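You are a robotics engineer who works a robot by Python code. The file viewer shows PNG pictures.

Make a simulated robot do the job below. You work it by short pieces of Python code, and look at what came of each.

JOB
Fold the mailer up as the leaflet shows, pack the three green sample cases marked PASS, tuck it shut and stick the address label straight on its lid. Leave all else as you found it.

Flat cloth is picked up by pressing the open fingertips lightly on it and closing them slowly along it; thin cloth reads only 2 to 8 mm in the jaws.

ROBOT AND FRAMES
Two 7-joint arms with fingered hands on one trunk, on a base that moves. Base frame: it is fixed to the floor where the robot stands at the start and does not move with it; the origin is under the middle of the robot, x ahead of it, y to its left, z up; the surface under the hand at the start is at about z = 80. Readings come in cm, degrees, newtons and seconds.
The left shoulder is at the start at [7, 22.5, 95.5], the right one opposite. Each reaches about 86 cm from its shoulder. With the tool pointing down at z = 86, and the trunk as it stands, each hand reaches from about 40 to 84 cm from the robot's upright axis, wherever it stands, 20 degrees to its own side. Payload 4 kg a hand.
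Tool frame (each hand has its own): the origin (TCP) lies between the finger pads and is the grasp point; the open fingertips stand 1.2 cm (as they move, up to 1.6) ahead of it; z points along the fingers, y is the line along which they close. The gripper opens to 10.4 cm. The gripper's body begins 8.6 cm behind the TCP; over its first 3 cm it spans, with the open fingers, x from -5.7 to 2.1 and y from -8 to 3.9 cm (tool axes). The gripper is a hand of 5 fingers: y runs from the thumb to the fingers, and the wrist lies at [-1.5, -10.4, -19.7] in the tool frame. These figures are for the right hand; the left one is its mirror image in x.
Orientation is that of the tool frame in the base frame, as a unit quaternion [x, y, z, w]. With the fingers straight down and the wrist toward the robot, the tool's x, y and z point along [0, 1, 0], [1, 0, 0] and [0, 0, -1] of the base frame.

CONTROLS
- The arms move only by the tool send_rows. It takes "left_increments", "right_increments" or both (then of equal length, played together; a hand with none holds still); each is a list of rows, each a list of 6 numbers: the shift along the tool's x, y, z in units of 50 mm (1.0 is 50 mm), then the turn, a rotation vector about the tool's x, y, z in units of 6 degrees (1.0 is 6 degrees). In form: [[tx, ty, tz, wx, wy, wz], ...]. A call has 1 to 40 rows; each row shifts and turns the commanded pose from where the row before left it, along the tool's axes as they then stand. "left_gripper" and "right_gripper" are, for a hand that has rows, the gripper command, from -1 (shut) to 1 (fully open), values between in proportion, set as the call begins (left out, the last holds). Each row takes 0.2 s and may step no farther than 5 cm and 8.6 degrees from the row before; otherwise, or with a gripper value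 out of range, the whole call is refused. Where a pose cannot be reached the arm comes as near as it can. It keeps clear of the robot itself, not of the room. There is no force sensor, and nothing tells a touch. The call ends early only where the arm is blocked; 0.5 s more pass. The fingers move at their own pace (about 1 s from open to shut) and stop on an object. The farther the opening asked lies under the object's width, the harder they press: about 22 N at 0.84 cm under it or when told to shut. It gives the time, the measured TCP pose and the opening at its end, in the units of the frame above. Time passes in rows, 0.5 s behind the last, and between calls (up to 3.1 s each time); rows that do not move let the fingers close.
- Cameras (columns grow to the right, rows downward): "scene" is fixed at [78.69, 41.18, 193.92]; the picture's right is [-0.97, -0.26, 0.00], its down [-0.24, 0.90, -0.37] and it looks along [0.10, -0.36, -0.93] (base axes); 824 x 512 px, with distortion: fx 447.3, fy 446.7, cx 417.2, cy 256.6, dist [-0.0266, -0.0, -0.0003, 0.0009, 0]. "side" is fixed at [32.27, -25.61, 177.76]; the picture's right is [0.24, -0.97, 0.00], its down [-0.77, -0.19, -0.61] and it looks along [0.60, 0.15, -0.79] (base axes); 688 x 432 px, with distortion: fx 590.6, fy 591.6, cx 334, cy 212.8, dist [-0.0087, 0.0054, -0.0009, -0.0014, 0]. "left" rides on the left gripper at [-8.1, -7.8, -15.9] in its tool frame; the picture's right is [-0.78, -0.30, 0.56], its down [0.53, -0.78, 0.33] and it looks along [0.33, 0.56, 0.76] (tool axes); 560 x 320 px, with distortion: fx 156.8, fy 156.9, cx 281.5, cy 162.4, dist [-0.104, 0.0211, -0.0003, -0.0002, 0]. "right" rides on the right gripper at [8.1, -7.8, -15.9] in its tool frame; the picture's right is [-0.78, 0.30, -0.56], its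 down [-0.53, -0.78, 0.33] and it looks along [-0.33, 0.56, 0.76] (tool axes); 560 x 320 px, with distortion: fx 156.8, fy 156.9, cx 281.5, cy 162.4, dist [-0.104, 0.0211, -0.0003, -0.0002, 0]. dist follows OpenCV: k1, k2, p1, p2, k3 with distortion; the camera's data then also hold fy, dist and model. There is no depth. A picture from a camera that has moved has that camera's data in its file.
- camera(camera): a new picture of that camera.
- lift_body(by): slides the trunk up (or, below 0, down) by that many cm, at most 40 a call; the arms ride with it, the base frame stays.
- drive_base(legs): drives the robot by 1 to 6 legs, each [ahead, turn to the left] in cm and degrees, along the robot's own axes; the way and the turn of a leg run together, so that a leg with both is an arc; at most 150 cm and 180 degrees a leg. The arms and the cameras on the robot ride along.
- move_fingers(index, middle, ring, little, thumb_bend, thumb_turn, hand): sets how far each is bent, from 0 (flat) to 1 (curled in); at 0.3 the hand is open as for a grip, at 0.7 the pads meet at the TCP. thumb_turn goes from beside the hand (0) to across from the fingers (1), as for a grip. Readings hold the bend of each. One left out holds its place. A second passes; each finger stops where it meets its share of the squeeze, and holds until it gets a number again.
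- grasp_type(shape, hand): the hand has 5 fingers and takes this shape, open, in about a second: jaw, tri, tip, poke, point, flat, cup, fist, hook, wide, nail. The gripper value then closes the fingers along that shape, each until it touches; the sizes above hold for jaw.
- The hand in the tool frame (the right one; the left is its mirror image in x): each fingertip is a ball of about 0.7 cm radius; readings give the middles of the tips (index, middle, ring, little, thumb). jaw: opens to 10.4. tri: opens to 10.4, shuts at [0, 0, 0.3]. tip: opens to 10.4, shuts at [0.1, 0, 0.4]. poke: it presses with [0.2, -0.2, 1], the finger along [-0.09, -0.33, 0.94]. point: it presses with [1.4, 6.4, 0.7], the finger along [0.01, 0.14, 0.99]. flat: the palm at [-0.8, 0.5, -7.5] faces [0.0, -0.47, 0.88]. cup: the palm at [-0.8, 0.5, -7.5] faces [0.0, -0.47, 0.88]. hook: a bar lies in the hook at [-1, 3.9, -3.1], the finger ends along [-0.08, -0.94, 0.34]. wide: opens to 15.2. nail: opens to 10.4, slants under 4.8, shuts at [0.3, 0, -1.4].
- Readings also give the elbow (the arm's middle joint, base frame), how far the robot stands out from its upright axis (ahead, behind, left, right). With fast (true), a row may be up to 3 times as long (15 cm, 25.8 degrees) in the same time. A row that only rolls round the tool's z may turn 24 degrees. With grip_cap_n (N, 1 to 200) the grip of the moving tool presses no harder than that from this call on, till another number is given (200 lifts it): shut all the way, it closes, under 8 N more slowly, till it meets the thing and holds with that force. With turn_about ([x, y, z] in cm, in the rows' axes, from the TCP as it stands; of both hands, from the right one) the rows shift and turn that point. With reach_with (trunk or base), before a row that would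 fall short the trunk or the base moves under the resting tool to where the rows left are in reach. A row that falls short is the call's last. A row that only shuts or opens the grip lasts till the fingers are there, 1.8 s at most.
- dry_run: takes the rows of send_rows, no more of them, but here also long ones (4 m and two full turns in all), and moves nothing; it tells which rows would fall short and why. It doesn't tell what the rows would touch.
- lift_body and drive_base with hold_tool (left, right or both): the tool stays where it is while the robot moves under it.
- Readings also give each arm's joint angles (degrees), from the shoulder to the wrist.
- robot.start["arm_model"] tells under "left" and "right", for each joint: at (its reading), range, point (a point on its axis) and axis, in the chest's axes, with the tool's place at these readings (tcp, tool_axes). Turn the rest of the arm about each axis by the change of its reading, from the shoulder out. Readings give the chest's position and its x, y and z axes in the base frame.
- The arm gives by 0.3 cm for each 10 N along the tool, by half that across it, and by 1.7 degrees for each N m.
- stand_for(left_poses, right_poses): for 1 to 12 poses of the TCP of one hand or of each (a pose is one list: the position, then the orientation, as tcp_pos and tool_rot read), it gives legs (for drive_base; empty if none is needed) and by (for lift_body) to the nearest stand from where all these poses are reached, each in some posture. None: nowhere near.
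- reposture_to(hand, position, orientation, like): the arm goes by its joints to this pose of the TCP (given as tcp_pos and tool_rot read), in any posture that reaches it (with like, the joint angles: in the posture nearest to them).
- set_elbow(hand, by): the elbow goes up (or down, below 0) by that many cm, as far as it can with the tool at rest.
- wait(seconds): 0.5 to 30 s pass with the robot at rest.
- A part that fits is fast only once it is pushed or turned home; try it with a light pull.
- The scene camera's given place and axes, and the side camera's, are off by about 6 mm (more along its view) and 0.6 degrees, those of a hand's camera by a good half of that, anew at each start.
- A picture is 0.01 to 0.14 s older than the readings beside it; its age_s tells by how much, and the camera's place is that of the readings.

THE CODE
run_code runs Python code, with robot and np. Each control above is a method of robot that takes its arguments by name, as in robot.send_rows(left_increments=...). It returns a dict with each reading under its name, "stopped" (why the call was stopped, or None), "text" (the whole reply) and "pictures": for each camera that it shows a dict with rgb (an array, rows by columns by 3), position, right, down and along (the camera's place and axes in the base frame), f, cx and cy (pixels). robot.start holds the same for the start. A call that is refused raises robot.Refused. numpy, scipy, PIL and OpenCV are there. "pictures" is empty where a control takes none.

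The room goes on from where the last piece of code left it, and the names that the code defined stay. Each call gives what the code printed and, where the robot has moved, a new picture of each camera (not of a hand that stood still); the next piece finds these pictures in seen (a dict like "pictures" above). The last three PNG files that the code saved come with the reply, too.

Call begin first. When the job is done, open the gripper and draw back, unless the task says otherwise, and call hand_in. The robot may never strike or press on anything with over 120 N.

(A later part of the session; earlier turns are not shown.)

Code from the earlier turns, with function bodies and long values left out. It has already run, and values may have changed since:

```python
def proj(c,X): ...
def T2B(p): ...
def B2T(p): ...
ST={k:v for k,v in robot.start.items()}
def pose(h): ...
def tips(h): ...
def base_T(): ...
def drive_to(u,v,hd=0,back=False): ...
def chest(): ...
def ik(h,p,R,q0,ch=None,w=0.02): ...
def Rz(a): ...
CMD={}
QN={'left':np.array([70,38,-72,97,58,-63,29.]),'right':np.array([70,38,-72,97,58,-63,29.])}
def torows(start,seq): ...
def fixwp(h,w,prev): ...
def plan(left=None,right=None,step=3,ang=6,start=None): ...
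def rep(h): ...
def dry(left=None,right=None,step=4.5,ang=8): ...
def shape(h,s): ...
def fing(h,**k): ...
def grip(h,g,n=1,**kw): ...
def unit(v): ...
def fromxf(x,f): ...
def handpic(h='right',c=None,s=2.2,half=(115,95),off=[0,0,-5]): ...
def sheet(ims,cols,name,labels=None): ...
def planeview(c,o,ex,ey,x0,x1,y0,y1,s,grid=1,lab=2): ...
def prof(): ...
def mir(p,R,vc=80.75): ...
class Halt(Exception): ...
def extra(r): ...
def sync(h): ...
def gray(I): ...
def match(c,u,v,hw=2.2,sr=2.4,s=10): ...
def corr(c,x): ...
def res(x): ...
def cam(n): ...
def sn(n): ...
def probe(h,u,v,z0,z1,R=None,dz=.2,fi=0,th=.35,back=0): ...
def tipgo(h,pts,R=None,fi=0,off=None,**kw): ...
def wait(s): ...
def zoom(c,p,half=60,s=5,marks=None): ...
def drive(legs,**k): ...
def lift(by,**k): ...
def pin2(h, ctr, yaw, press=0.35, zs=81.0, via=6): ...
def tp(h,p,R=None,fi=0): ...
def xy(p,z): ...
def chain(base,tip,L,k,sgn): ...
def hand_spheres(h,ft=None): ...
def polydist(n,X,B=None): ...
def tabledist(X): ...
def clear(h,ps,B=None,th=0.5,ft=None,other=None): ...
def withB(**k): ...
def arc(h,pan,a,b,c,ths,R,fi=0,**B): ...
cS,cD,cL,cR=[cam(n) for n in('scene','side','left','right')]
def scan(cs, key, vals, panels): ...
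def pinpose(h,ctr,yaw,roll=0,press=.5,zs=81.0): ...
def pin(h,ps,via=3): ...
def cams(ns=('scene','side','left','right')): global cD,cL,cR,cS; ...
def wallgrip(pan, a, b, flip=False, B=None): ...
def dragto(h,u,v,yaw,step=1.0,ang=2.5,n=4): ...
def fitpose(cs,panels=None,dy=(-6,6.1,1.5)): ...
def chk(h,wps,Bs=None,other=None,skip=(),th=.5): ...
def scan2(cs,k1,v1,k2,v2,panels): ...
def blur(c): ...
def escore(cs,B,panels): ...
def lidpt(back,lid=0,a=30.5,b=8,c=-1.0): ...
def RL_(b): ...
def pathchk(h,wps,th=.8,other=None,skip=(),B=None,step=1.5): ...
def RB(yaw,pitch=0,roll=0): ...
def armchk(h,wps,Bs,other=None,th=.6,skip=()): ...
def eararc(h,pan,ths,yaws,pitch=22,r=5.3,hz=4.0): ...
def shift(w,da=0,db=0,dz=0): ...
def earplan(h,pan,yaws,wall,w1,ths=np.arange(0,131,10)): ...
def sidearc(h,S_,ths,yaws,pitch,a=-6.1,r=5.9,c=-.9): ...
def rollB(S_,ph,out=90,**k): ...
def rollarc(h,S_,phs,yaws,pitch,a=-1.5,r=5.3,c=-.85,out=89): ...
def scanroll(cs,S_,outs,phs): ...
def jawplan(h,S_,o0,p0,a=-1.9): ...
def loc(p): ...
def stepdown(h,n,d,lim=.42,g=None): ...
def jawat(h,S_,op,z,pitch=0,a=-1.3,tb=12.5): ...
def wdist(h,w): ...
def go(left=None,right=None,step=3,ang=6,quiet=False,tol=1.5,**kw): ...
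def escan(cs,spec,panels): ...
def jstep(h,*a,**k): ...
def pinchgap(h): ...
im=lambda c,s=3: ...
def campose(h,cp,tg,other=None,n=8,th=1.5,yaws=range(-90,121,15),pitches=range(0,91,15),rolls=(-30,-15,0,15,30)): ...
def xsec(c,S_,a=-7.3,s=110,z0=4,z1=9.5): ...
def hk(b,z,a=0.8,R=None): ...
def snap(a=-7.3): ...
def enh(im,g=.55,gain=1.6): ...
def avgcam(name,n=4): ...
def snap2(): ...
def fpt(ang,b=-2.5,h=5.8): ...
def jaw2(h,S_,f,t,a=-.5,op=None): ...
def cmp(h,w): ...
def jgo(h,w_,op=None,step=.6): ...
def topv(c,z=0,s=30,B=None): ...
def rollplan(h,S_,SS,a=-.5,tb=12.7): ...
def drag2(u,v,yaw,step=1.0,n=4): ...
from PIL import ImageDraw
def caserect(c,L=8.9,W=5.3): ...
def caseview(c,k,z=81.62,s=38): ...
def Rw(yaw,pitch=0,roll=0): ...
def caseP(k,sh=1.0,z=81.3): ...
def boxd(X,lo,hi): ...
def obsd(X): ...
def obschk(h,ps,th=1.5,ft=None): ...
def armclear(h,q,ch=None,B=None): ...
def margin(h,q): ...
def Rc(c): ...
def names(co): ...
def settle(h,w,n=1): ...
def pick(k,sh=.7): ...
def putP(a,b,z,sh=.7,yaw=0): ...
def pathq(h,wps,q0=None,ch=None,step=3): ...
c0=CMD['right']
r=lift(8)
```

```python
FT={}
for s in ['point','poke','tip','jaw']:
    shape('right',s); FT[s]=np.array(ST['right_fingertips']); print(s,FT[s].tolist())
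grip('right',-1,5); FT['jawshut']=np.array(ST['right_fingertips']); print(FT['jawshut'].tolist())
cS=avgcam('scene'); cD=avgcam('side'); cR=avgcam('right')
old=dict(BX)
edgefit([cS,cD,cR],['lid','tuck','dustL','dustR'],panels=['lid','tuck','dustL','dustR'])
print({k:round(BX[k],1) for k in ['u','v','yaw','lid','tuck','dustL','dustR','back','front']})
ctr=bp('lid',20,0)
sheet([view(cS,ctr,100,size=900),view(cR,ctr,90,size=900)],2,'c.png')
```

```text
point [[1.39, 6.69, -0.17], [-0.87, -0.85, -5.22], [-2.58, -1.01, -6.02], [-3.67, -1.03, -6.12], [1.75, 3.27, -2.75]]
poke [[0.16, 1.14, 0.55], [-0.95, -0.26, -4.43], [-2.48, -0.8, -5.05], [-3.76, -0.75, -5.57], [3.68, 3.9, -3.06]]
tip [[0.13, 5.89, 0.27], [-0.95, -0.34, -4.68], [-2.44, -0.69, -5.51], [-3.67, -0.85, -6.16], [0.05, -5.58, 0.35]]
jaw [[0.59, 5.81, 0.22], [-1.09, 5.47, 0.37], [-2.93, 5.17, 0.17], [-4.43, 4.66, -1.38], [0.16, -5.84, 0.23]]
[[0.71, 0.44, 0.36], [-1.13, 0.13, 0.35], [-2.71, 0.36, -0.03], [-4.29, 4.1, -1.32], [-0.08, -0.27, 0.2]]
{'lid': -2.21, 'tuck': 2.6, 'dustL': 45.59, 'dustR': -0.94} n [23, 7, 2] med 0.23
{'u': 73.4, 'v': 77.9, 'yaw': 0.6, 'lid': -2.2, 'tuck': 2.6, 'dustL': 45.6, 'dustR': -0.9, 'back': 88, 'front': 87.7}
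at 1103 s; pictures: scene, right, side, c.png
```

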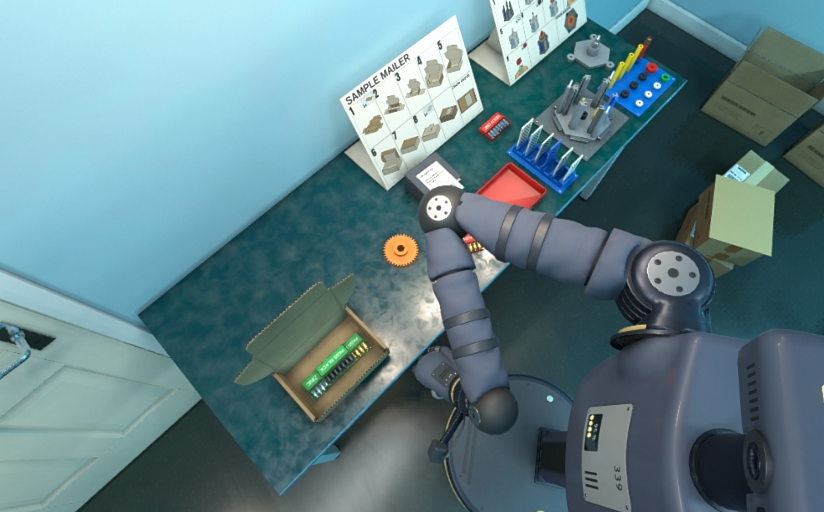

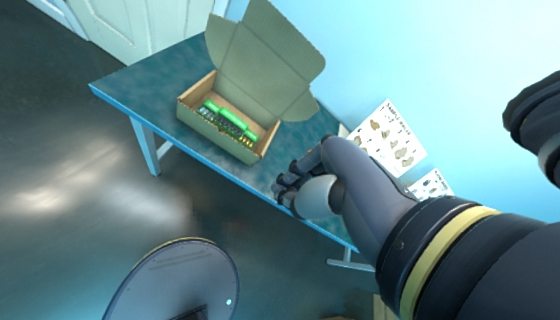

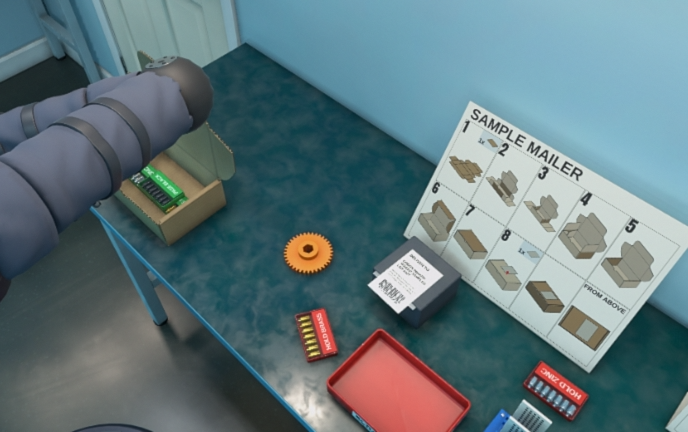

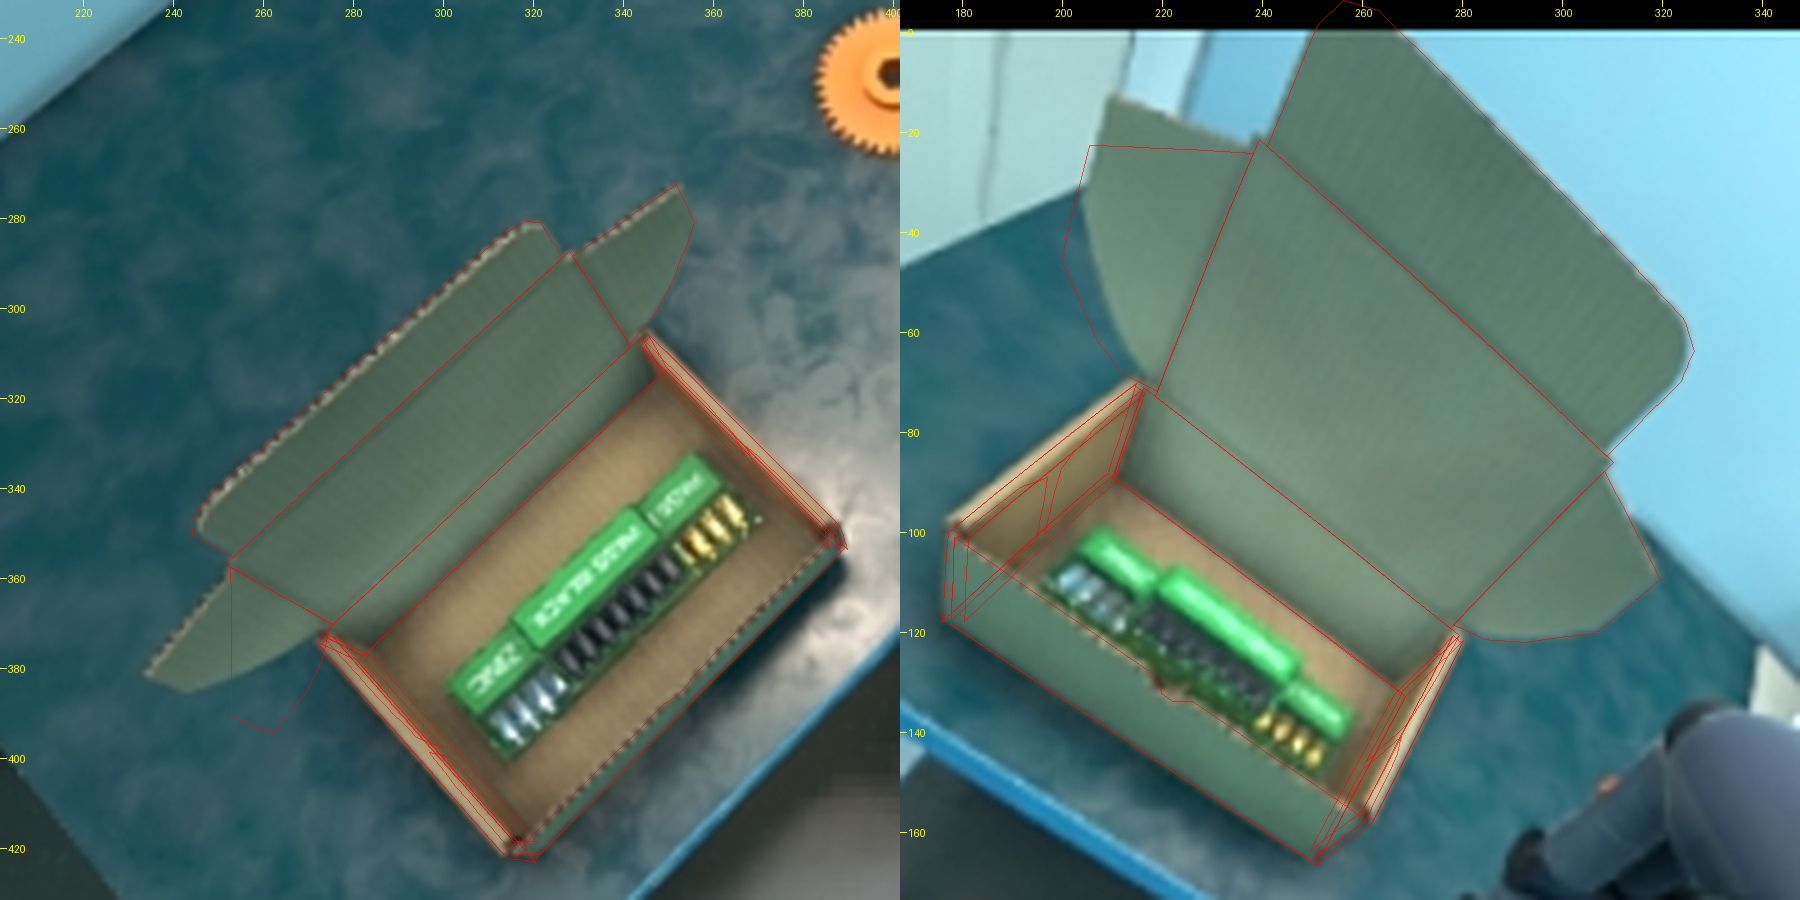

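```python
BX.update(lid=-1.5,tuck=1,dustL=0,dustR=0)
PT=np.array([[1.4,6.5,0.0],[-0.9,-0.85,-5.2],[-2.6,-1.0,-6.0],[-3.7,-1.0,-6.1],[1.75,3.3,-2.75]])
def mkch(u,v,hd,z): return (np.array([u,v,z]),Rz(hd))
print(chest())
def dpt(S_,th,s=10,t=5,c=-.95,B=None):
    sg=1 if S_=='L' else -1; Bq=dict(B or BX); Bq['dust'+S_]=th
    return bp('dust'+S_,14.6+s,sg*(10.5+t),c,Bq),Bq
def clr_ex(h,ps,B,ft,ex=('index3',),other=None):
    p,R=ps; C,r,N=hand_spheres(h,ft); X=p+C@R.T; m=~np.isin(N,ex)
    o={n:(polydist(n,X[m],B)-r[m]).min() for n in ['lid','tuck','dustL','dustR','back','front','rimL','rimR','outL','outR']}
    o['table']=(tabledist(X)-r).min()
    if other is not None:
        X2,r2=other; o['hand']=(np.linalg.norm(X[:,None]-X2[None],axis=2)-r2-r[:,None]).min()-1
    k=min(o,key=o.get); return o[k],k
mir=np.array([-1,1,1])
def holdP(h,b,a=32.3,yaw=0,pitch=0): return (bp('tuck',a,b,-.12),RB(yaw,pitch))
hp=holdP('left',1); C2,r2,_=hand_spheres('left',FT['jawshut']*mir); oth=(hp[0]+C2@hp[1].T,r2)
ch=mkch(24,78,0,125)
res=[]
for yaw in range(-30,181,15):
  for pit in range(-15,61,15):
    for rol in (-45,-30,-15,0,15,30,45):
        R=RB(yaw,pit,rol); worst=(9,'')
        for th in (-20,0,45,90,130):
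            p,Bq=dpt('R',th); 
            if th<0: Bq=dict(BX)
            c=clr_ex('right',(p-R@PT[0],R),Bq,PT,other=oth)
            if c[0]<worst[0]: worst=c
            if worst[0]<.25: break
        if worst[0]>=.25: res.append((round(worst[0],2),worst[1],yaw,pit,rol))
res.sort(reverse=True); print(len(res))
for c,k,yaw,pit,rol in res[:45]:
    R=RB(yaw,pit,rol); q=QN['right']; o=[]
    for th in (0,130):
        p,Bq=dpt('R',th); q,e=ik('right',p-R@PT[0],R,q,ch); o.append((round(e,1),margin('right',q)))
    print(c,k,yaw,pit,rol,(R@[0,.14,.99]).round(2),o)
```

```text
(array([ 18.37,  53.19, 136.12]), array([[ 0.83, -0.56,  0.  ],
       [ 0.56,  0.83,  0.  ],
       [-0.  , -0.  ,  1.  ]]))
50
0.8 dustR 75 45 45 [-0.53  0.75 -0.4 ] [(np.float64(5.4), (6, 3)), (np.float64(0.8), (6, 1))]
0.73 dustR 105 60 0 [-0.25  0.89 -0.37] [(np.float64(5.2), (6, 5)), (np.float64(0.8), (6, 2))]
0.72 dustR 90 60 15 [-0.27  0.9  -0.36] [(np.float64(4.6), (4, 5)), (np.float64(0.2), (6, 3))]
0.7 dustR 75 30 45 [-0.56  0.63 -0.54] [(np.float64(3.8), (6, 5)), (np.float64(0.0), (6, 10))]
0.69 dustR 75 60 30 [-0.28  0.91 -0.31] [(np.float64(4.1), (4, 5)), (np.float64(0.0), (6, 7))]
0.69 dustR 60 15 45 [-0.45  0.62 -0.64] [(np.float64(0.0), (6, 18)), (np.float64(0.0), (6, 31))]
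0.68 dustR 75 15 30 [-0.39  0.47 -0.79] [(np.float64(0.0), (6, 15)), (np.float64(0.0), (6, 30))]
0.67 dustR 90 45 15 [-0.26  0.77 -0.58] [(np.float64(2.7), (4, 5)), (np.float64(0.0), (6, 17))]
0.67 dustR 60 0 45 [-0.54  0.47 -0.7 ] [(np.float64(0.0), (6, 20)), (np.float64(0.0), (6, 32))]
0.66 dustR 105 45 0 [-0.22  0.77 -0.6 ] [(np.float64(3.3), (4, 5)), (np.float64(0.0), (6, 14))]
0.66 dustR 75 45 30 [-0.3   0.81 -0.51] [(np.float64(2.2), (4, 5)), (np.float64(0.0), (6, 20))]
0.66 dustR 45 -15 45 [-0.53  0.46 -0.71] [(np.float64(0.0), (6, 31)), (np.float64(0.0), (6, 40))]
0.65 dustR 75 30 30 [-0.34  0.66 -0.67] [(np.float64(0.6), (4, 6)), (np.float64(0.0), (6, 26))]
0.64 dustR 60 60 45 [-0.28  0.93 -0.23] [(np.float64(3.7), (4, 5)), (np.float64(0.0), (6, 10))]
0.64 dustR 60 30 45 [-0.38  0.75 -0.54] [(np.float64(0.1), (6, 9)), (np.float64(0.0), (6, 28))]
0.63 dustR 60 45 45 [-0.32  0.86 -0.4 ] [(np.float64(1.7), (4, 5)), (np.float64(0.0), (6, 22))]
0.6 dustR 90 30 15 [-0.26  0.6  -0.76] [(np.float64(0.9), (4, 6)), (np.float64(0.0), (6, 25))]
0.59 dustR 90 30 30 [-0.5   0.54 -0.67] [(np.float64(4.1), (6, 5)), (np.float64(0.0), (6, 8))]
0.58 dustR 90 15 15 [-0.26  0.38 -0.89] [(np.float64(0.0), (6, 16)), (np.float64(0.0), (6, 30))]
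0.55 dustR 120 45 -15 [-0.17  0.8  -0.58] [(np.float64(4.1), (4, 5)), (np.float64(0.0), (6, 8))]
0.54 dustR 105 30 0 [-0.17  0.59 -0.79] [(np.float64(1.3), (4, 5)), (np.float64(0.0), (6, 23))]
0.52 dustR 90 45 30 [-0.5   0.7  -0.51] [(np.float64(5.8), (6, 4)), (np.float64(1.3), (6, 1))]
0.52 dustR 75 15 45 [-0.6   0.48 -0.64] [(np.float64(2.5), (4, 5)), (np.float64(0.0), (6, 17))]
0.48 dustR 120 30 -15 [-0.08  0.65 -0.76] [(np.float64(1.9), (4, 5)), (np.float64(0.0), (6, 20))]
0.48 dustR 60 0 30 [-0.36  0.36 -0.86] [(np.float64(0.0), (6, 32)), (np.float64(0.0), (6, 41))]
0.46 dustR 135 60 -45 [ 0.01  0.97 -0.23] [(np.float64(4.6), (4, 5)), (np.float64(0.3), (6, 6))]
0.45 dustR 45 -15 30 [-0.41  0.28 -0.86] [(np.float64(0.0), (6, 37)), (np.float64(0.0), (6, 44))]
0.44 dustR 75 0 30 [-0.44  0.26 -0.86] [(np.float64(0.0), (6, 19)), (np.float64(0.0), (6, 31))]
0.44 dustR 45 0 45 [-0.4   0.59 -0.7 ] [(np.float64(0.0), (6, 34)), (np.float64(0.0), (6, 44))]
0.42 dustR 120 60 -15 [-0.24  0.9  -0.36] [(np.float64(5.9), (6, 4)), (np.float64(1.6), (6, 1))]
0.42 dustR 105 15 0 [-0.11  0.38 -0.92] [(np.float64(0.0), (6, 17)), (np.float64(0.0), (6, 30))]
0.4 dustR 120 60 -30 [ 0.01  0.95 -0.31] [(np.float64(3.4), (4, 5)), (np.float64(0.0), (6, 20))]
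0.39 dustR 135 45 -45 [ 0.06  0.92 -0.4 ] [(np.float64(3.2), (4, 5)), (np.float64(0.0), (6, 22))]
0.38 dustR 90 15 30 [-0.5   0.35 -0.79] [(np.float64(2.7), (4, 5)), (np.float64(0.0), (6, 16))]
0.36 dustR 105 60 -15 [ 0.    0.93 -0.36] [(np.float64(2.4), (4, 5)), (np.float64(0.0), (6, 29))]
0.35 dustR 60 -15 45 [-0.63  0.3  -0.71] [(np.float64(0.0), (6, 18)), (np.float64(0.0), (6, 29))]
0.34 tuck 90 0 15 [-0.26  0.14 -0.96] [(np.float64(0.0), (6, 22)), (np.float64(0.0), (6, 32))]
0.34 dustR 75 0 15 [-0.21  0.2  -0.96] [(np.float64(0.0), (6, 33)), (np.float64(0.0), (6, 41))]
0.34 dustR 60 -15 30 [-0.47  0.17 -0.86] [(np.float64(0.0), (6, 28)), (np.float64(0.0), (6, 36))]
0.33 dustR 60 -15 15 [-0.28  0.03 -0.96] [(np.float64(0.0), (6, 37)), (np.float64(0.0), (6, 41))]
0.32 dustR 90 60 0 [-0.01  0.93 -0.37] [(np.float64(1.6), (4, 5)), (np.float64(0.0), (6, 34))]
0.32 dustR 60 15 30 [-0.26  0.55 -0.79] [(np.float64(0.0), (6, 32)), (np.float64(0.0), (6, 42))]
0.31 dustR 30 -15 45 [-0.4   0.58 -0.71] [(np.float64(0.0), (6, 42)), (np.float64(0.0), (4, 46))]
0.3 dustR 120 45 -30 [ 0.07  0.86 -0.51] [(np.float64(1.7), (4, 5)), (np.float64(0.0), (6, 22))]
0.29 dustR 75 60 15 [-0.03  0.93 -0.36] [(np.float64(1.0), (4, 6)), (np.float64(0.0), (6, 38))]
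at 1103 s; pictures: none, as the robot has not moved
```

```python
r=drive_to(25,78,0); sync('left'); sync('right'); print(extra(r),r.get('stopped'))
print(pose('right')[0],pose('left')[0],chest()[0],ST['right_joint angles'],ST['left_joint angles'])
for z in (118,122,126,130,134):
    ch=mkch(25,78,0,z); o=[]
    for h,w in [('left',holdP('left',-3)),('left',shift(holdP('left',-3),0,0,9)),('right',(dpt('R',-20)[0]-RB(75,15,30)@PT[0],RB(75,15,30))),('right',(dpt('R',130)[0]-RB(75,15,30)@PT[0],RB(75,15,30)))]:
        q,e=ik(h,w[0],w[1],QN[h],ch); o.append((round(float(e),1),margin(h,q),q.round().tolist()))
    print(z,o)
```

```text
base [24.82 78.24 -0.1 ]
[] None
[ 60.67  70.02 104.48] [ 68.94 102.26 114.43] [ 25.01  78.18 136.13] [78.5, 19.8, -107.3, 132.7, 47.8, -113.9, 146.4] [42.1, 52.6, -28.1, 110.3, 94.3, -96.5, -46.6]
118 [(0.0, (6, 35), [105.0, 14.0, -97.0, 93.0, 68.0, -80.0, 83.0]), (0.0, (6, 33), [116.0, 12.0, -95.0, 87.0, 79.0, -82.0, 76.0]), (0.0, (6, 15), [70.0, 29.0, -56.0, 36.0, 119.0, -100.0, -62.0]), (0.0, (6, 30), [58.0, 39.0, -51.0, 73.0, 119.0, -85.0, -43.0])]
122 [(0.0, (6, 35), [100.0, 14.0, -97.0, 94.0, 62.0, -80.0, 85.0]), (0.0, (6, 34), [111.0, 13.0, -96.0, 90.0, 75.0, -81.0, 80.0]), (0.0, (6, 15), [68.0, 26.0, -54.0, 30.0, 115.0, -100.0, -67.0]), (0.0, (6, 31), [55.0, 37.0, -51.0, 70.0, 117.0, -84.0, -48.0])]
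126 [(0.0, (6, 35), [93.0, 14.0, -96.0, 94.0, 56.0, -80.0, 86.0]), (0.0, (6, 35), [107.0, 13.0, -97.0, 92.0, 69.0, -80.0, 82.0]), (0.0, (6, 14), [67.0, 20.0, -48.0, 18.0, 107.0, -101.0, -76.0]), (0.0, (6, 31), [51.0, 35.0, -50.0, 66.0, 115.0, -84.0, -52.0])]
130 [(0.0, (6, 35), [86.0, 14.0, -95.0, 93.0, 49.0, -80.0, 86.0]), (0.0, (6, 35), [101.0, 14.0, -97.0, 94.0, 64.0, -80.0, 84.0]), (0.7, (4, 6), [67.0, 16.0, -36.0, 8.0, 93.0, -100.0, -84.0]), (0.0, (6, 31), [49.0, 32.0, -50.0, 61.0, 113.0, -84.0, -57.0])]
134 [(0.0, (6, 35), [79.0, 14.0, -92.0, 92.0, 42.0, -80.0, 84.0]), (0.0, (6, 35), [95.0, 14.0, -96.0, 94.0, 57.0, -80.0, 86.0]), (1.7, (4, 5), [64.0, 15.0, -35.0, 7.0, 93.0, -96.0, -87.0]), (0.0, (6, 31), [47.0, 29.0, -49.0, 54.0, 111.0, -84.0, -63.0])]
at 1110 s; pictures: scene, right, left, side
```

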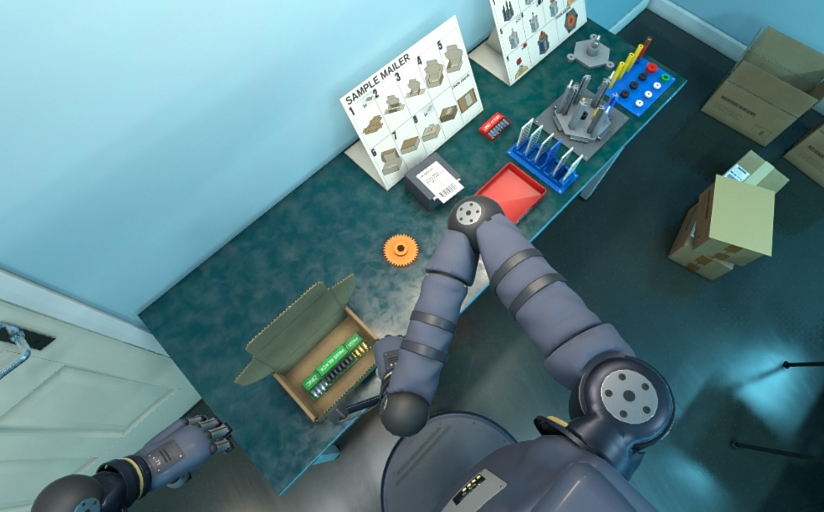

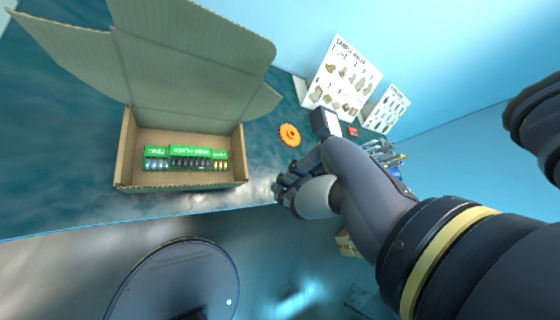

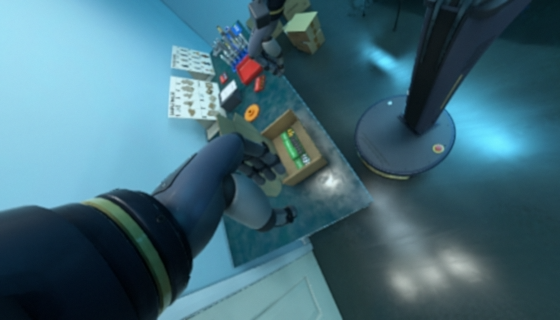

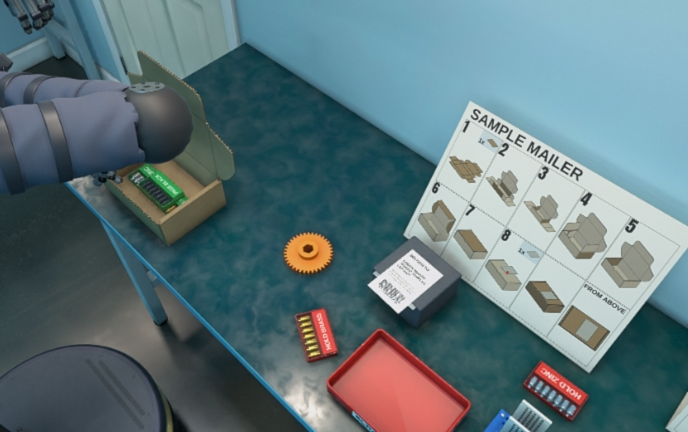

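```python
go(right=[(np.array([70,62,106.]),Rw(10)),(np.array([78,52,106.]),Rw(55,10,10))],step=3)
r=lift(-15,hold_tool='both'); print(pose('right')[0],pose('left')[0],ST['right_joint angles'],ST['left_joint angles'])
shape('right','point'); wait(1); print(ST['right_fingertips'])
hp=holdP('left',-3)
W=[(np.array([74,92,117.]),RB(0)),shift(hp,0,0,9)]
pathchk('left',W,th=3,other=pose('right'))
grip('left',4/5.2-1,1)
go(left=W,step=3); print(ST['left_joint angles'],ST['left_fingertips'])
CS=cams()
```

```text
right at [ 77.99  51.96 106.05] err [-0.01 -0.04  0.05] rot [ 0.11 -0.39 -0.23] open 0.02
chest [ 25.01  78.08 121.31] []
[ 77.97  51.95 106.05] [ 68.93 102.21 114.46] [102.7, 68.5, -103.0, 96.6, 129.5, -52.8, -37.6] [65.1, 47.7, -27.1, 104.8, 105.6, -111.7, -33.7]
[[1.27, 5.93, 0.29], [-0.92, -0.72, -5.75], [-2.48, -1.02, -6.28], [-3.78, -0.91, -6.72], [1.81, 3.12, -2.69]]
left 32 {}
left at [ 82.17  74.83 114.24] err [-0.08 -0.2   0.08] rot [-0.04  0.16  0.04] open 4.08
[97.3, 11.9, -77.0, 89.6, 60.8, -95.7, 73.7] [[-0.62, 2.75, 0.44], [1.15, 2.75, 0.36], [2.7, 2.83, -0.01], [4.27, 2.93, -1.27], [0.04, -2.79, 0.32]]
at 1126 s; pictures: scene, right, left, side
```

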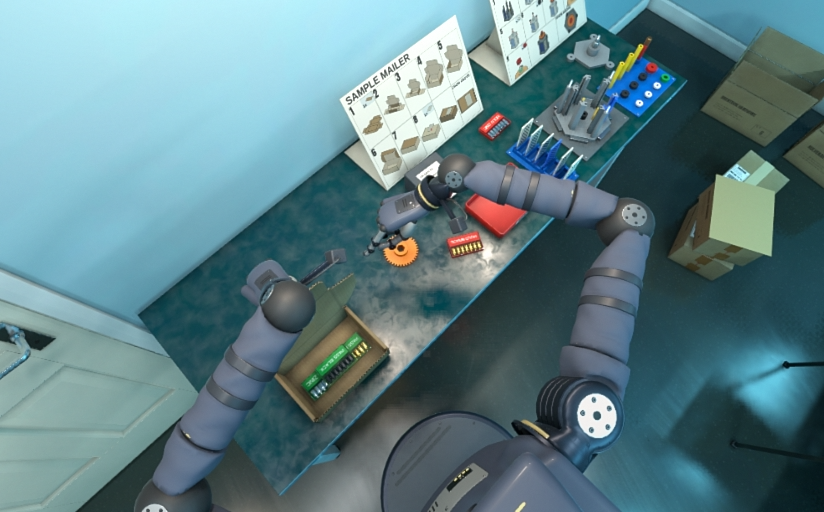

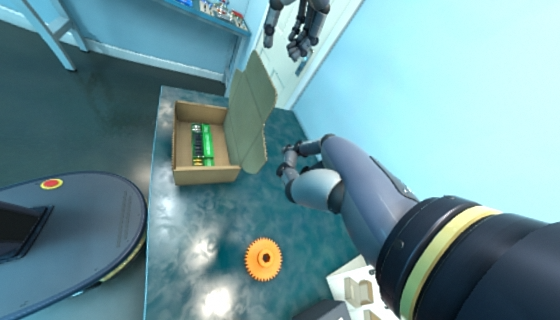

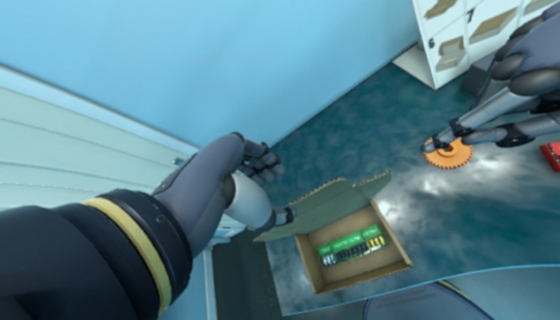

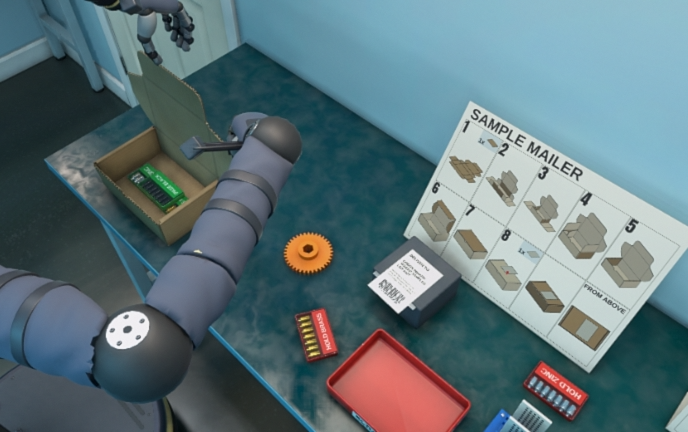

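```python
ctr=bp('lid',24,0)
sheet([view(cR,ctr,80,size=800),view(cL,ctr,80,size=800)],2,'c.png')
print(hp[0],tips('left'))
```

```text
[ 82.26  75.03 105.16] [[ 84.93  74.24 113.79]
 [ 84.91  76.01 113.87]
 [ 84.97  77.57 114.24]
 [ 85.06  79.14 115.5 ]
 [ 79.38  74.84 113.93]]
at 1126 s; pictures: c.png
```

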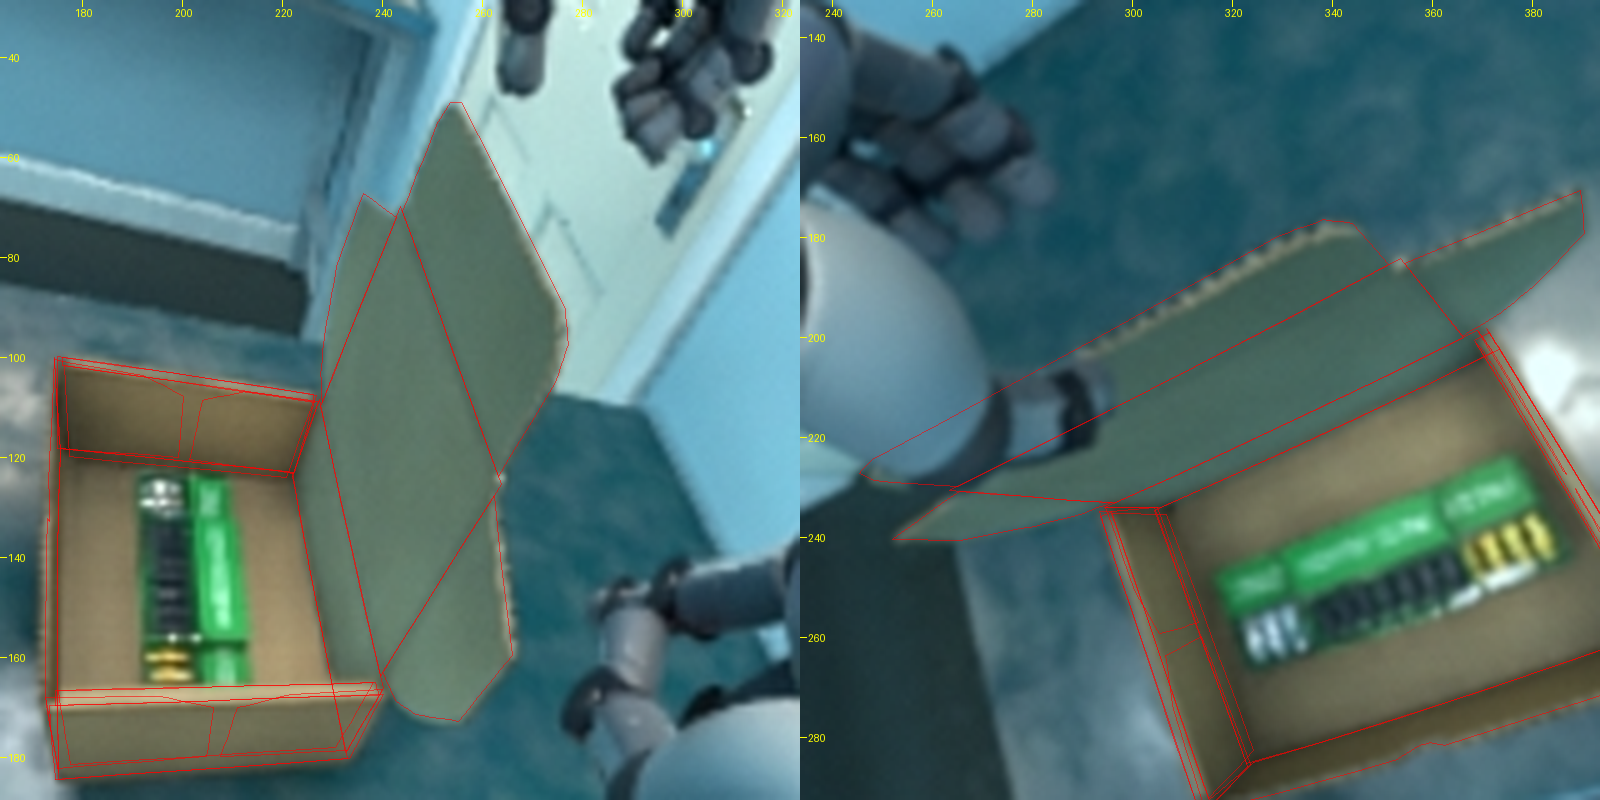

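```python
hp=holdP('left',-3,a=31.6); hp=(hp[0]-[.1,0,0],hp[1])
print(clear('left',hp,th=1.5,ft=FT['jawshut']*mir))
go(left=[shift(hp,0,0,4.5)],step=2,quiet=True); go(left=[hp],step=1)
grip('left',1.5/5.2-1,3); grip('left',-1,4,grip_cap_n=200); print(ST['left_opening'],ST['left_fingertips'])
RP=RB(75,15,30)
def pushP(S_,th,R,h,s=10,t=5,c=-.95): return tp(h,dpt(S_,th,s,t,c)[0],R)
w0=pushP('R',-22,RP,'right')
W=[(w0[0]+[0,-4,8],RP),shift(w0,0,-3,0),w0]
pathchk('right',W,th=1.5,other=pose('left'))
go(right=W,step=2); print(loc(tips('right')[0]),ST['right_joint angles'],obschk('right',pose('right'),th=5))
CS=cams(); ctr=bp('lid',24,-8)
sheet([view(cR,ctr,90,size=650),view(cL,ctr,90,size=650),view(cD,ctr,90,size=650)],3,'c.png')
```

```text
{('thumb3', 'lid'): 1.5, ('middle3', 'lid'): 1.4, ('index3', 'lid'): 1.5, ('thumb3', 'tuck'): -0.6, ('thumb1', 'tuck'): 1.3, ('index2', 'tuck'): 0.1, ('middle2', 'tuck'): 0.8, ('ring2', 'tuck'): 0.6, ('ring3', 'tuck'): -0.4, ('middle3', 'tuck'): -0.6, ('thumb2', 'tuck'): 0.5, ('index3', 'tuck'): -0.3, ('index1', 'tuck'): 0.6}
left at [ 82.14  74.88 104.47] err [ 0.02 -0.15  0.01] rot [-0.2   0.11  0.14] open 4.08
0.01 [[-1.04, 0.37, 0.28], [1.03, 0.39, 0.18], [2.82, 0.44, -0.01], [4.23, 0.32, -1.19], [-0.16, -0.89, 0.28]]
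right 15 {}
right at [84.23 57.69 95.29] err [-0.18  0.18 -0.11] rot [0.16 0.24 0.14] open 0.02
[ 10.83 -14.61  16.91] [75.5, 27.8, -81.5, 30.3, 139.9, -94.5, -70.3] {}
at 1135 s; pictures: scene, right, left, side, c.png
```

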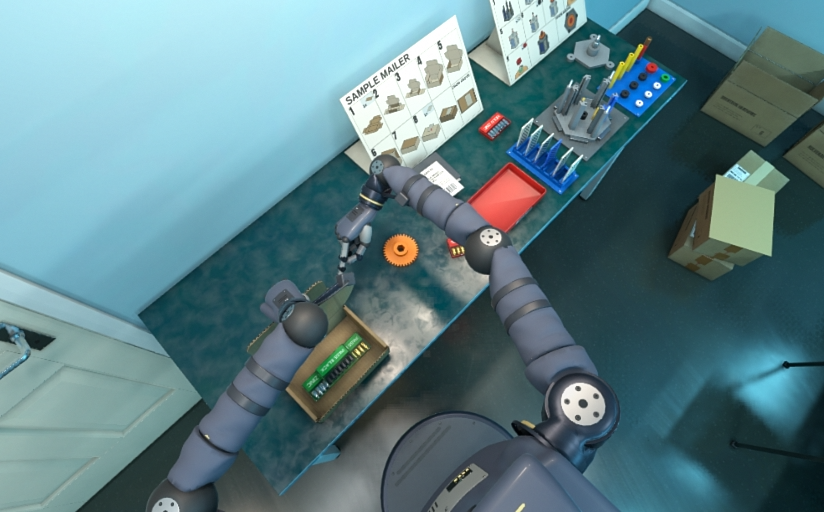

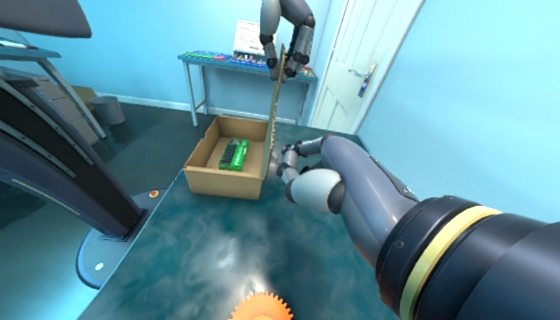

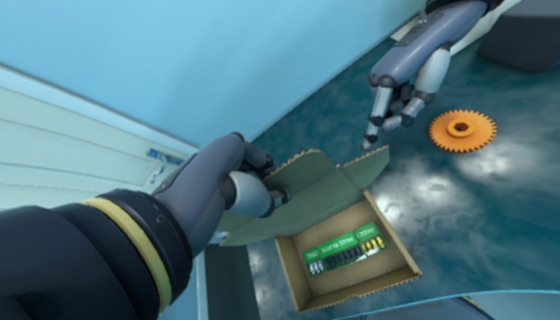

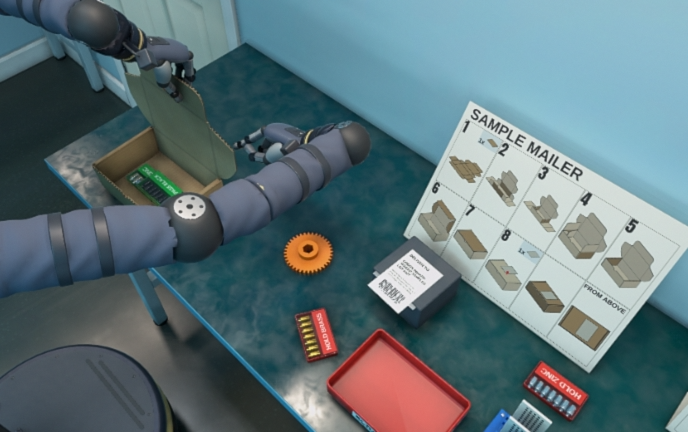

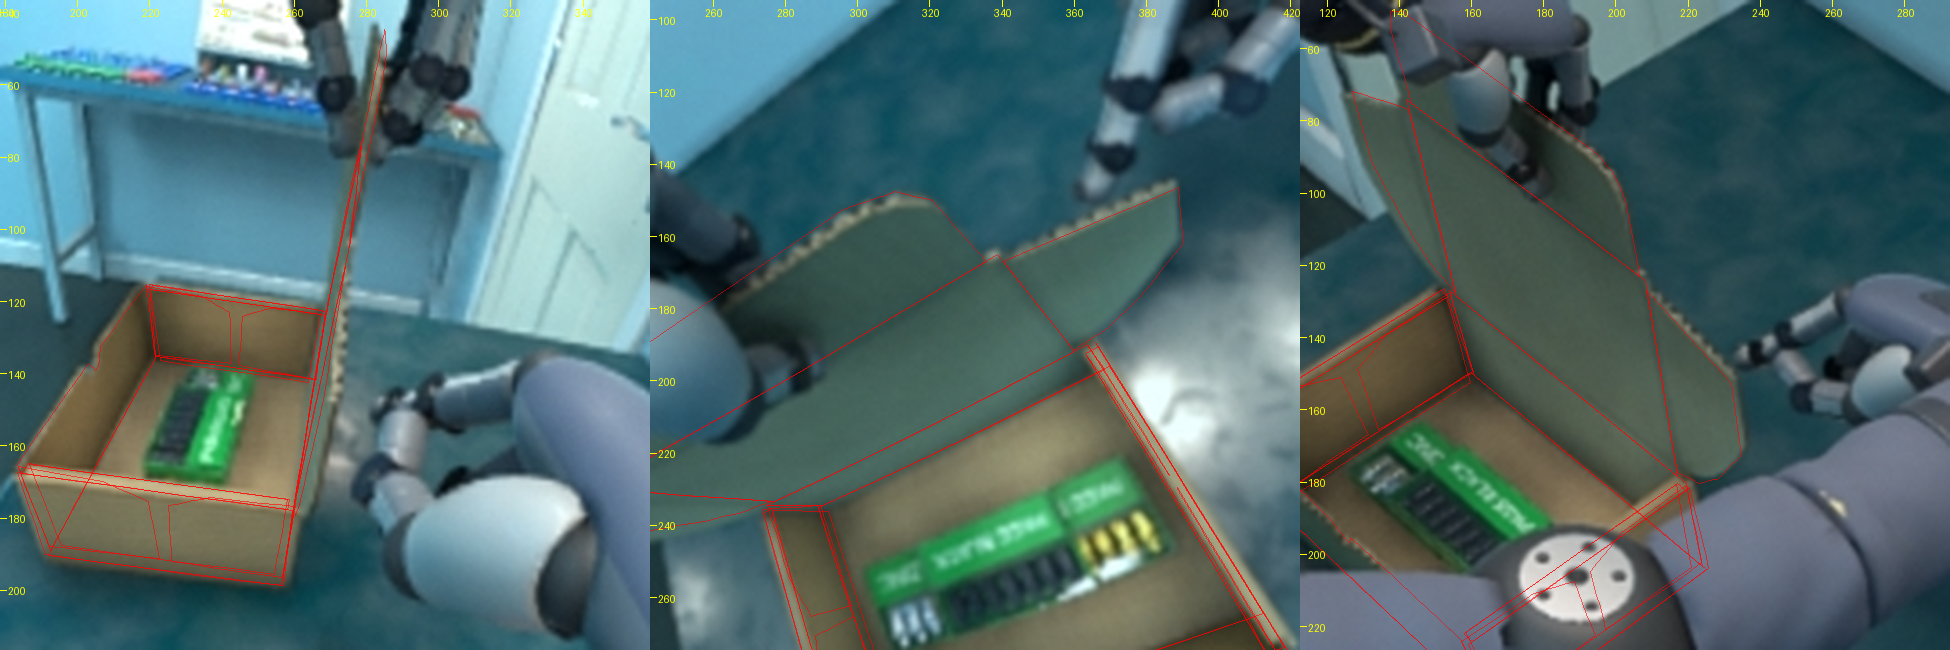

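```python
def arcD(h,S_,R,a0,a1,t=4.8,s=10,step=.9):
    n=max(1,int(abs(a1-a0)/9)); W=[pushP(S_,a,R,h,s,t) for a in np.linspace(a0,a1,n+1)[1:]]
    go(**{h:W},step=step,quiet=True); print(h,'tip',loc(tips(h)[0]),'err',pose(h)[0]-CMD[h][0])
arcD('right','R',RP,-22,70)
CS=cams(); ctr=bp('lid',24,-8); Bq=withB(dustR=70)
print(ST['left_fingertips'],pose('left')[0]-CMD['left'][0])
sheet([view(cR,ctr,90,size=650,B=Bq),view(cL,ctr,90,size=650,B=Bq),view(cS,ctr,90,size=650,B=Bq)],3,'c.png')
```

```text
right tip [  3.83 -12.95  17.96] err [-0.25 -0.08  0.06]
[[-0.52, 0.4, 0.38], [0.94, 0.47, 0.28], [2.7, 0.48, -0.01], [4.33, 0.43, -1.13], [-0.03, -0.77, 0.2]] [-0.05 -0.23  0.05]
at 1138 s; pictures: scene, right, side, c.png
```

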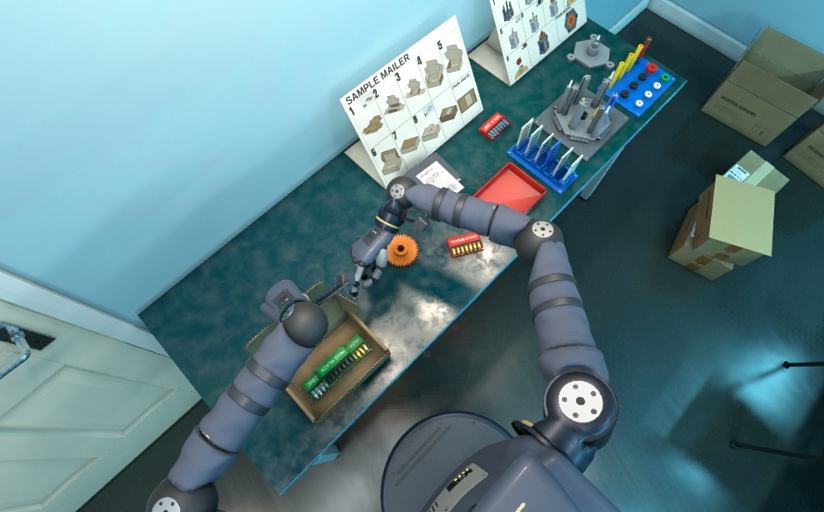

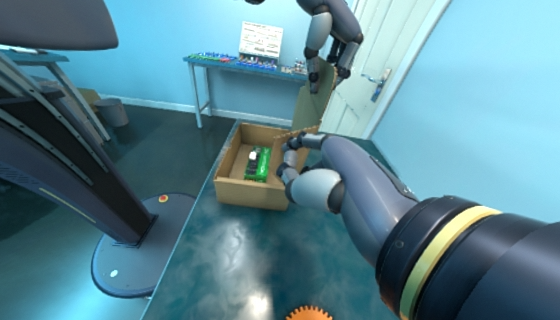

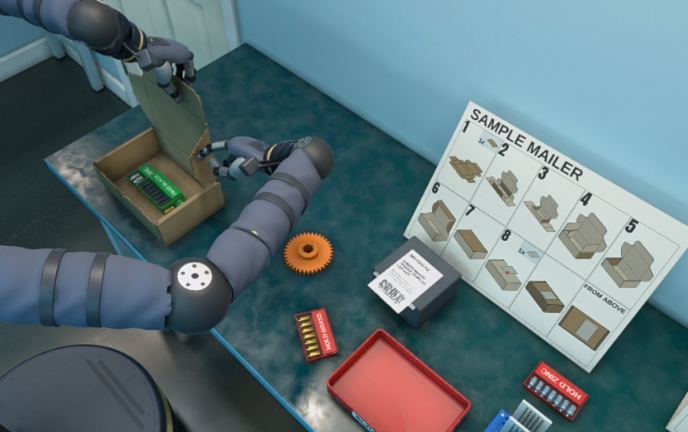

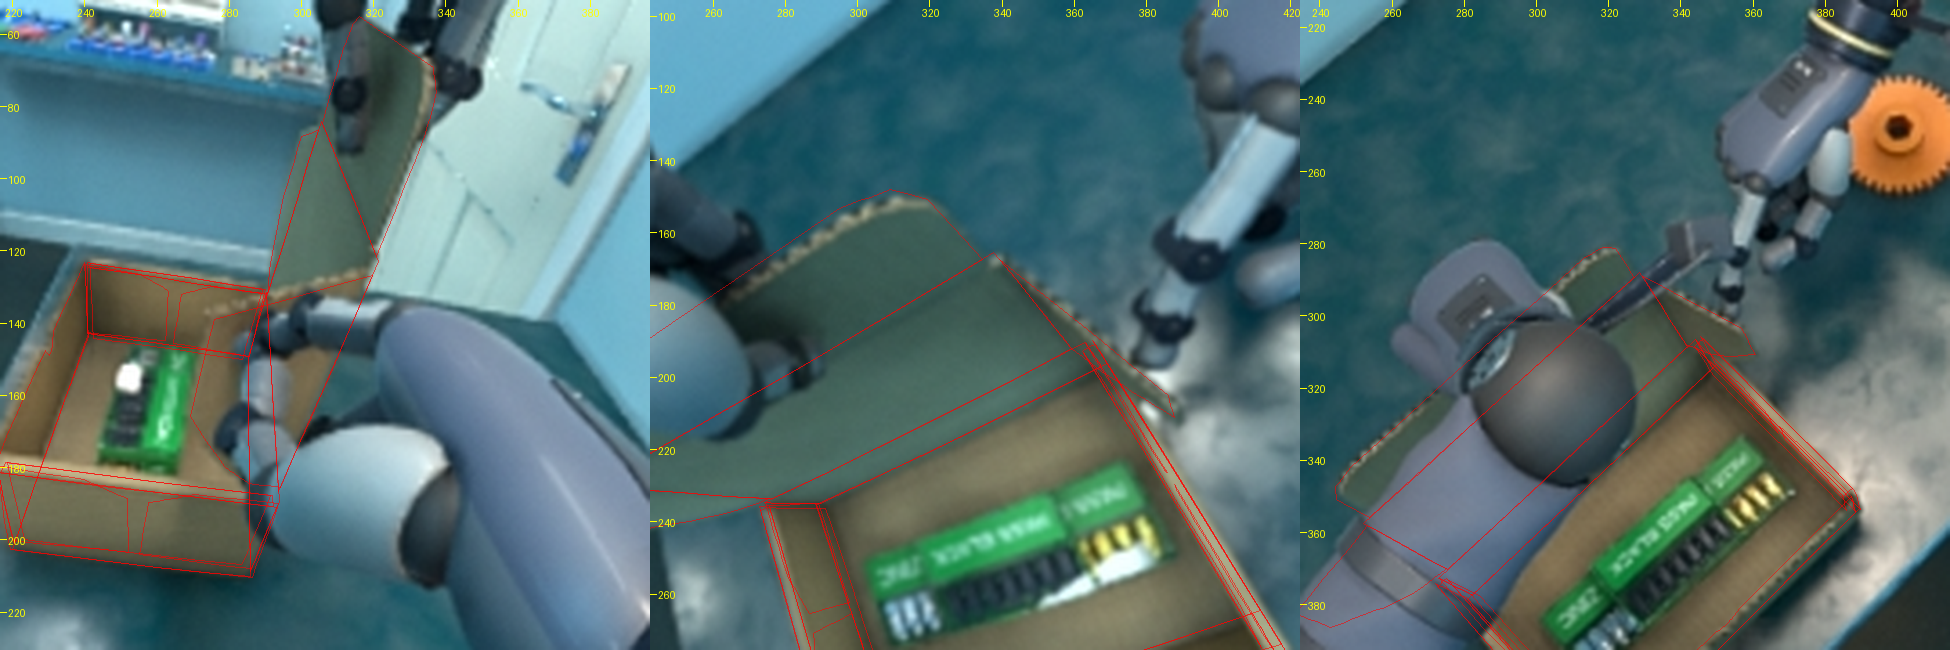

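```python
def fan(c,panel,angs,seg,ctr,half=40,s=8,B=None):
    im=zoom(c,ctr,half,s); x0,y0,s=im.info['o']; d=ImageDraw.Draw(im,'RGBA')
    for a in angs:
        Bq=dict(B or BX); Bq[panel]=a
        P_=np.array([bp(panel,x,y,-.12,Bq) for x,y in seg]); uv=(proj(c,T2B(P_))+.5-[x0,y0])*s
        e=uv[-1]; d.ellipse([e[0]-2,e[1]-2,e[0]+2,e[1]+2],fill=(255,0,0,255)); d.text((e[0]+4,e[1]+2),str(a),fill=(255,255,0,255))
        d.line([tuple(uv[0]),tuple(uv[-1])],fill=(255,0,0,60))
    return im
SEG={'dustR':[(28.4,-10.5),(26.2,-16.9)],'dustL':[(28.4,10.5),(26.2,16.9)]}
arcD('right','R',RP,70,120)
cL=cam('left'); ctr=dpt('R',95,12,3)[0]; im1=fan(cL,'dustR',range(60,141,10),SEG['dustR'],ctr)
arcD('right','R',RP,120,62,step=1.5)
cL=cam('left'); cS=cam('scene')
sheet([im1,fan(cL,'dustR',range(60,141,10),SEG['dustR'],ctr),fan(cS,'dustR',range(60,141,10),SEG['dustR'],ctr)],3,'c.png')
```

```text
right tip [ 3.52 -9.07 17.42] err [-0.17 -0.09  0.05]
right tip [  4.46 -13.45  17.65] err [-0.03  0.05  0.13]
at 1141 s; pictures: scene, right, side, c.png
```

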